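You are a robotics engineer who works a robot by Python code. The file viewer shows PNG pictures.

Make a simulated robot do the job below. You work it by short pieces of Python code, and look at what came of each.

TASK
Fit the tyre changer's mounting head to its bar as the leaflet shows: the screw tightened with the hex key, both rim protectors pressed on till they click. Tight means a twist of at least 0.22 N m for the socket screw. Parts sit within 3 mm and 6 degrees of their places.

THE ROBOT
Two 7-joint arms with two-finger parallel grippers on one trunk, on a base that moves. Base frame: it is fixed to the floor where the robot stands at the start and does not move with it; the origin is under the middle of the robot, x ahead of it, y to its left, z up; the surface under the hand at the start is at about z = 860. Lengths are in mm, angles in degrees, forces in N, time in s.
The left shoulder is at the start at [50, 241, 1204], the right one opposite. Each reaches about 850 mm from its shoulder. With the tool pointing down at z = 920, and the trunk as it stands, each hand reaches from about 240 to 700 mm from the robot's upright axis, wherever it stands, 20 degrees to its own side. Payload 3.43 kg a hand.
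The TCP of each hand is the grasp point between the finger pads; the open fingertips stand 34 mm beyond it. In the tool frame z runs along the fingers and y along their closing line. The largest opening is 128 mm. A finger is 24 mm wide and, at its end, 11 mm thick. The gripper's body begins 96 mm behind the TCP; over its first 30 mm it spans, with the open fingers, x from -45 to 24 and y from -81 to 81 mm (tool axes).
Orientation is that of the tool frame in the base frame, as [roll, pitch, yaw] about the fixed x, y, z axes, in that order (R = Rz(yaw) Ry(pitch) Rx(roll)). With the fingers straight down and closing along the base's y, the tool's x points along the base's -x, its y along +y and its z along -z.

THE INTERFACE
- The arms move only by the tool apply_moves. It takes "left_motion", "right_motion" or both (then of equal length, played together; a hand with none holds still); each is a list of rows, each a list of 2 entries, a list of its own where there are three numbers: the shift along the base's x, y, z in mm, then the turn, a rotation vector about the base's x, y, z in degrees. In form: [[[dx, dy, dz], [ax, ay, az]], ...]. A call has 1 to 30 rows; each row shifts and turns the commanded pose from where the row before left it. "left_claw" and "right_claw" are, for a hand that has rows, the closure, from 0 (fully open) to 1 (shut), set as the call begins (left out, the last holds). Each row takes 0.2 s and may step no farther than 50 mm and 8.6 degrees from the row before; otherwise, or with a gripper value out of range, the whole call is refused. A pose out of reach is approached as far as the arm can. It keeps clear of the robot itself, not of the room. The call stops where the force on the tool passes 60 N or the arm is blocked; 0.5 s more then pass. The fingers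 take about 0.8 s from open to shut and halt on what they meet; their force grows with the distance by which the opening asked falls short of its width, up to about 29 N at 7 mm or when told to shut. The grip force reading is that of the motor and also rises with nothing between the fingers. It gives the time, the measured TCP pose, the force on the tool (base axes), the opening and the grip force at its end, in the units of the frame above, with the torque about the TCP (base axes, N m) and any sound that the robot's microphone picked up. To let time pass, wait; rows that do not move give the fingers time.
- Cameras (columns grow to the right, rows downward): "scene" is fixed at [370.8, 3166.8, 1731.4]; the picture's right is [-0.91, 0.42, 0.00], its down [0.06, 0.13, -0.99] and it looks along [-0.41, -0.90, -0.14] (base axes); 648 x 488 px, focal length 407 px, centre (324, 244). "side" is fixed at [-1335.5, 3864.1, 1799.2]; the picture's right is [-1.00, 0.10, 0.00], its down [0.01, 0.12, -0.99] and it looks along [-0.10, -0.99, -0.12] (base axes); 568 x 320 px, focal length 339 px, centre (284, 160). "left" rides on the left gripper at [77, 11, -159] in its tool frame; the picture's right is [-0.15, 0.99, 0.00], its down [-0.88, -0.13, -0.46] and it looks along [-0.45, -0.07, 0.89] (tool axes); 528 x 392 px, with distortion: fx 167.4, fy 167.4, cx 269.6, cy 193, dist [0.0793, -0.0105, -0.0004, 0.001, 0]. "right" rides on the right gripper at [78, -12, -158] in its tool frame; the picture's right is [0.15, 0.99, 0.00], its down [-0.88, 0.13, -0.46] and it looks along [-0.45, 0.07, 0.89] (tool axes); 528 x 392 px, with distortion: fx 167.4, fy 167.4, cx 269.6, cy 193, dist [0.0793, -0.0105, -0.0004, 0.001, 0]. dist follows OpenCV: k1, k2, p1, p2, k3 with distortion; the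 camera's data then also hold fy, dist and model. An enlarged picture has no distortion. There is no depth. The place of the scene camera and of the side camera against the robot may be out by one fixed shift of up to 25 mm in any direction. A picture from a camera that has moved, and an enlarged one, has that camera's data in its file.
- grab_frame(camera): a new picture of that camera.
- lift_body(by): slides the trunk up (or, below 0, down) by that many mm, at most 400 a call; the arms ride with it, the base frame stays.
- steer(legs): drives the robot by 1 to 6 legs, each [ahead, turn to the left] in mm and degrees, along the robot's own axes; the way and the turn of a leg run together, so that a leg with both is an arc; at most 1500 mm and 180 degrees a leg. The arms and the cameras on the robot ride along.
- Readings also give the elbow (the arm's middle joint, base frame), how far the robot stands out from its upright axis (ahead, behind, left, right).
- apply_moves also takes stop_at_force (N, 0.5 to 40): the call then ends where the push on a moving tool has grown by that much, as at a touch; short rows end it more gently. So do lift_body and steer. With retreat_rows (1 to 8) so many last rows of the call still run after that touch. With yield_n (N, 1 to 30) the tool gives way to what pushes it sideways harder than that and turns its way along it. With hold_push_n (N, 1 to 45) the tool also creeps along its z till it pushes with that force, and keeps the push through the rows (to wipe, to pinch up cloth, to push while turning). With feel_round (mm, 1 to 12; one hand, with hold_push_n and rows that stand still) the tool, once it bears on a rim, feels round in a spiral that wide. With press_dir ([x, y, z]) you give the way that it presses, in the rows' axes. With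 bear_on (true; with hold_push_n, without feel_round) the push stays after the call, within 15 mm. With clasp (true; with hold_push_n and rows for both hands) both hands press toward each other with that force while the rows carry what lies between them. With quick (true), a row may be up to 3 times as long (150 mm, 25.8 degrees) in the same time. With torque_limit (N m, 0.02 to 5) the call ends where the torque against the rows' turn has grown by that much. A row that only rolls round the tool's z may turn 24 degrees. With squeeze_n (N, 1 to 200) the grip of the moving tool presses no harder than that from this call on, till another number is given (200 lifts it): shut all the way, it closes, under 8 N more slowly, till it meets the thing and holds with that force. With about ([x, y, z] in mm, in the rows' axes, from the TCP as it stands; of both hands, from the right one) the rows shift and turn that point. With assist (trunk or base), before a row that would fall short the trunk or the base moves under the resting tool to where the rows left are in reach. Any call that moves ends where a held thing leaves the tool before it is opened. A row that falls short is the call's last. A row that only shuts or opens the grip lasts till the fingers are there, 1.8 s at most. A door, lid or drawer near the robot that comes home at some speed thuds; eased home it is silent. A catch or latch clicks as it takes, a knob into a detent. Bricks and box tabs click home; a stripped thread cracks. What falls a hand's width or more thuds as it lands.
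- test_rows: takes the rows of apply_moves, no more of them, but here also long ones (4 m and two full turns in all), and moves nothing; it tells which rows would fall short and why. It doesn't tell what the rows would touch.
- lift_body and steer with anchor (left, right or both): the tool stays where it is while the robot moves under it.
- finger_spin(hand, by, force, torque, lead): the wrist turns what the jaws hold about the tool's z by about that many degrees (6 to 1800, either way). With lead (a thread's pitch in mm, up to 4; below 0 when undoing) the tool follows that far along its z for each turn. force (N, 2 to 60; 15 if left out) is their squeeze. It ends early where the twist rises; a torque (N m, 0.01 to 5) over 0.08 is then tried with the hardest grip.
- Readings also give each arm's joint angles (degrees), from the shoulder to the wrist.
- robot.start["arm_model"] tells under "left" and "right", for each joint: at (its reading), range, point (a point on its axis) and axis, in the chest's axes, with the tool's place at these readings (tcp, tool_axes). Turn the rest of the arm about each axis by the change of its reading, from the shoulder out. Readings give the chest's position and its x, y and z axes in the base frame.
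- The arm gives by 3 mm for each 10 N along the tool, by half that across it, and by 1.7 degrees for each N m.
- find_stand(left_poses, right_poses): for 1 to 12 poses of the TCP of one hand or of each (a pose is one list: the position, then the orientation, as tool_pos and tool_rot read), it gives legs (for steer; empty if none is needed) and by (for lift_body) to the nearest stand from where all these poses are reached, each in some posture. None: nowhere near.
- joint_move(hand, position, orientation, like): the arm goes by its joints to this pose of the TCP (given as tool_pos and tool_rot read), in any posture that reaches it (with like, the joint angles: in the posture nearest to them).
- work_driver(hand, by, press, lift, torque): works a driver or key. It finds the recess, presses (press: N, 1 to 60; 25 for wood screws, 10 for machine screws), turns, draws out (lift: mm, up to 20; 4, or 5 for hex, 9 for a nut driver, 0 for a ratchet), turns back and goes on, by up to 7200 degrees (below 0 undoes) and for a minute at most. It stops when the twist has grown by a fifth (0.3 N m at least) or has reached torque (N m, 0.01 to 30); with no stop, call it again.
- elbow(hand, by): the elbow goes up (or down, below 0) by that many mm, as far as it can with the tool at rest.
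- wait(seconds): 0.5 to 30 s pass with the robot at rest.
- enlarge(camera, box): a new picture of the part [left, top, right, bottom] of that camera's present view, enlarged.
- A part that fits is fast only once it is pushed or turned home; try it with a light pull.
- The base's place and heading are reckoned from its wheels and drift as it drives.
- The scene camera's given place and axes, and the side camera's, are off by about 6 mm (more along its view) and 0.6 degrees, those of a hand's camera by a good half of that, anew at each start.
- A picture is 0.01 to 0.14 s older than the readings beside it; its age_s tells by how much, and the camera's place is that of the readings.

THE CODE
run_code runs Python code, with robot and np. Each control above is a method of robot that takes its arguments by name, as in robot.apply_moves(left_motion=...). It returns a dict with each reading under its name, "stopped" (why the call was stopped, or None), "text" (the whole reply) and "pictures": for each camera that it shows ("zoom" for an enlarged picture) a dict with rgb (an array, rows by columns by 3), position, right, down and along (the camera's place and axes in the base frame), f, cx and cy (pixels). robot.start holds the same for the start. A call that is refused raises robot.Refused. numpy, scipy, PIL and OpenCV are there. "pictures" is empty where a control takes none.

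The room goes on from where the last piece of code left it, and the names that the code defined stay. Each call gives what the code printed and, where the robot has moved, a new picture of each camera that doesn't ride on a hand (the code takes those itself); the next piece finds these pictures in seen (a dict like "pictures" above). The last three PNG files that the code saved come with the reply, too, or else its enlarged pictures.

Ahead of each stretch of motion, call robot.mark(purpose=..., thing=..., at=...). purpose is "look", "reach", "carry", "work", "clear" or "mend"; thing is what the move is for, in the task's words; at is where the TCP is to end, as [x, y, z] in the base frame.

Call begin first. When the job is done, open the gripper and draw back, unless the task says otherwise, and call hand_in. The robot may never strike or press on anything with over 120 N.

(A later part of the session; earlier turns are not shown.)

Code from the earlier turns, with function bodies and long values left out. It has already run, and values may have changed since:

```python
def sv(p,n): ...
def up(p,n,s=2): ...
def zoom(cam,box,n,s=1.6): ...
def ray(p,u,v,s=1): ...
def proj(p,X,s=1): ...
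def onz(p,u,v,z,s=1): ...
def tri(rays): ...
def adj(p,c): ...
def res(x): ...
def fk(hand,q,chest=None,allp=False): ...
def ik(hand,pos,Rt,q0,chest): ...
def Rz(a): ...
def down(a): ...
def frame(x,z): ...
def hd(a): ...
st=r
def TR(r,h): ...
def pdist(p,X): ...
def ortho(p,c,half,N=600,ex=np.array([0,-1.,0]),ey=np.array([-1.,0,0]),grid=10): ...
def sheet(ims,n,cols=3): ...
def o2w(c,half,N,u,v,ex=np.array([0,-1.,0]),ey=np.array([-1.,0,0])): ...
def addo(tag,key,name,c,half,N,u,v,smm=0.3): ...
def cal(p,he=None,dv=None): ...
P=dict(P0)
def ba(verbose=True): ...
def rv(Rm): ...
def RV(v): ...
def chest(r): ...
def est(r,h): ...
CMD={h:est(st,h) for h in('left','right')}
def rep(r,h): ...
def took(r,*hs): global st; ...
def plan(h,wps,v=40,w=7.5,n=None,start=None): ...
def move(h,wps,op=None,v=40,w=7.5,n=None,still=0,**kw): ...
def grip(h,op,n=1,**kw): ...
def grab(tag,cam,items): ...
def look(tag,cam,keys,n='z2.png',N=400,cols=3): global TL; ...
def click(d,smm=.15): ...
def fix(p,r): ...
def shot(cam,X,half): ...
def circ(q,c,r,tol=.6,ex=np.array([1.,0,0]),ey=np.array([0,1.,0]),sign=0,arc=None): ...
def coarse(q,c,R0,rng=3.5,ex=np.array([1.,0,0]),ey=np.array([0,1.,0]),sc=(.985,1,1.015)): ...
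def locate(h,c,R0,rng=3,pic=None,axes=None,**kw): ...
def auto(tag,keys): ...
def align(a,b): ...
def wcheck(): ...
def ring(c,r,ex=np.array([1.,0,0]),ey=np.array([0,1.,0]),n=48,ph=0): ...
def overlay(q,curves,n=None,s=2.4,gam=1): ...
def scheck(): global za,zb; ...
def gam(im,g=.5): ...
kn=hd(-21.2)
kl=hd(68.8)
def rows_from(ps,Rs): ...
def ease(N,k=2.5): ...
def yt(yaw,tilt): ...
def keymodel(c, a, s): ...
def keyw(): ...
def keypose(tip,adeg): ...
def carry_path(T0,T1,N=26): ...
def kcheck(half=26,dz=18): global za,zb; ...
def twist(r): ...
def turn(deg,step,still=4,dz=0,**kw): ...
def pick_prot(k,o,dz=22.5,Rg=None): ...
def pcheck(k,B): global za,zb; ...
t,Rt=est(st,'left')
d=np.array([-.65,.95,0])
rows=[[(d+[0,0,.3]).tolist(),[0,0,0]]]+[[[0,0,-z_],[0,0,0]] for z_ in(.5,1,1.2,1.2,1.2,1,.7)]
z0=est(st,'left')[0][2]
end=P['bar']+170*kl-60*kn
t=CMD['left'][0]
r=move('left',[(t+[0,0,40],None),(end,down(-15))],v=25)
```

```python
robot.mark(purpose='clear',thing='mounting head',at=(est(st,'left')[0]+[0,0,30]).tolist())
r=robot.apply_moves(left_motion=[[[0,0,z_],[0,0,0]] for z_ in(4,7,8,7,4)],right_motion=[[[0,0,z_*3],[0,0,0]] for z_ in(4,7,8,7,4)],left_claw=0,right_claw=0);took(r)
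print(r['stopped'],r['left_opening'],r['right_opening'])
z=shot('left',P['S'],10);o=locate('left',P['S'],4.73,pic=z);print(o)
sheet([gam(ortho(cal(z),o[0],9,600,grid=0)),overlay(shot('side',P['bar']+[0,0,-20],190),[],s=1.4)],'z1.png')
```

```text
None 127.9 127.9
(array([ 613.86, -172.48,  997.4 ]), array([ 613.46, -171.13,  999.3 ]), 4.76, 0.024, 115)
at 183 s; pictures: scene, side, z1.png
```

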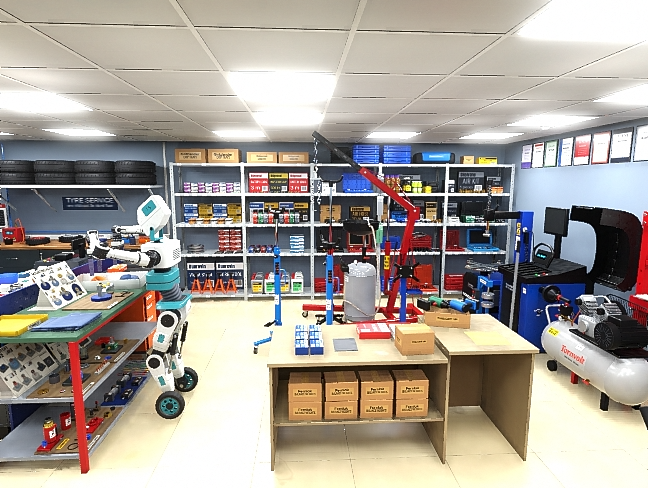

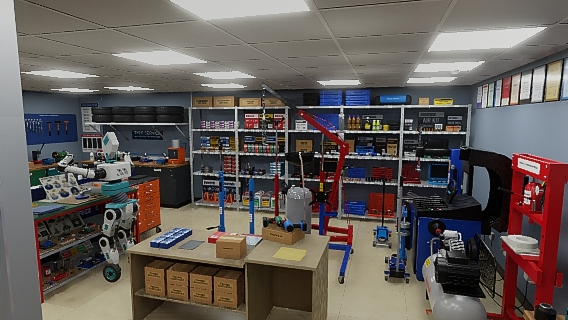

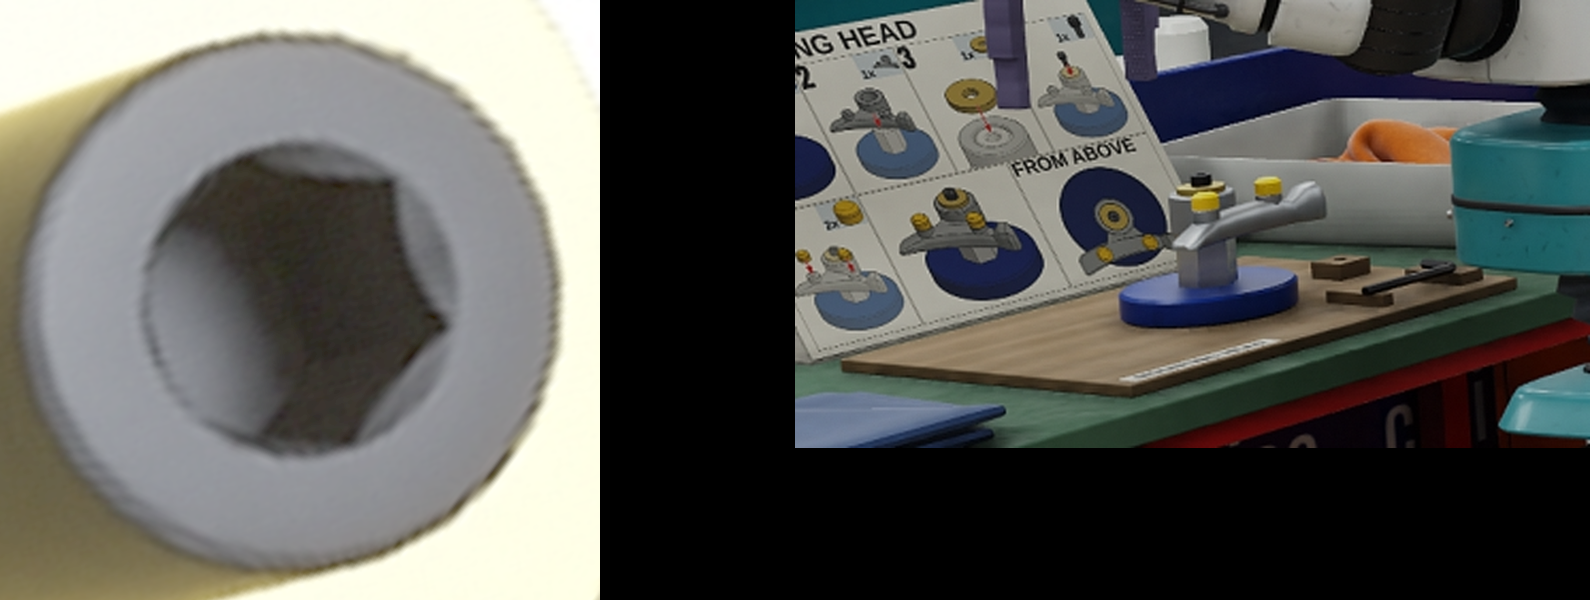

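Request:
hand_in()

```text
Handed in.
```

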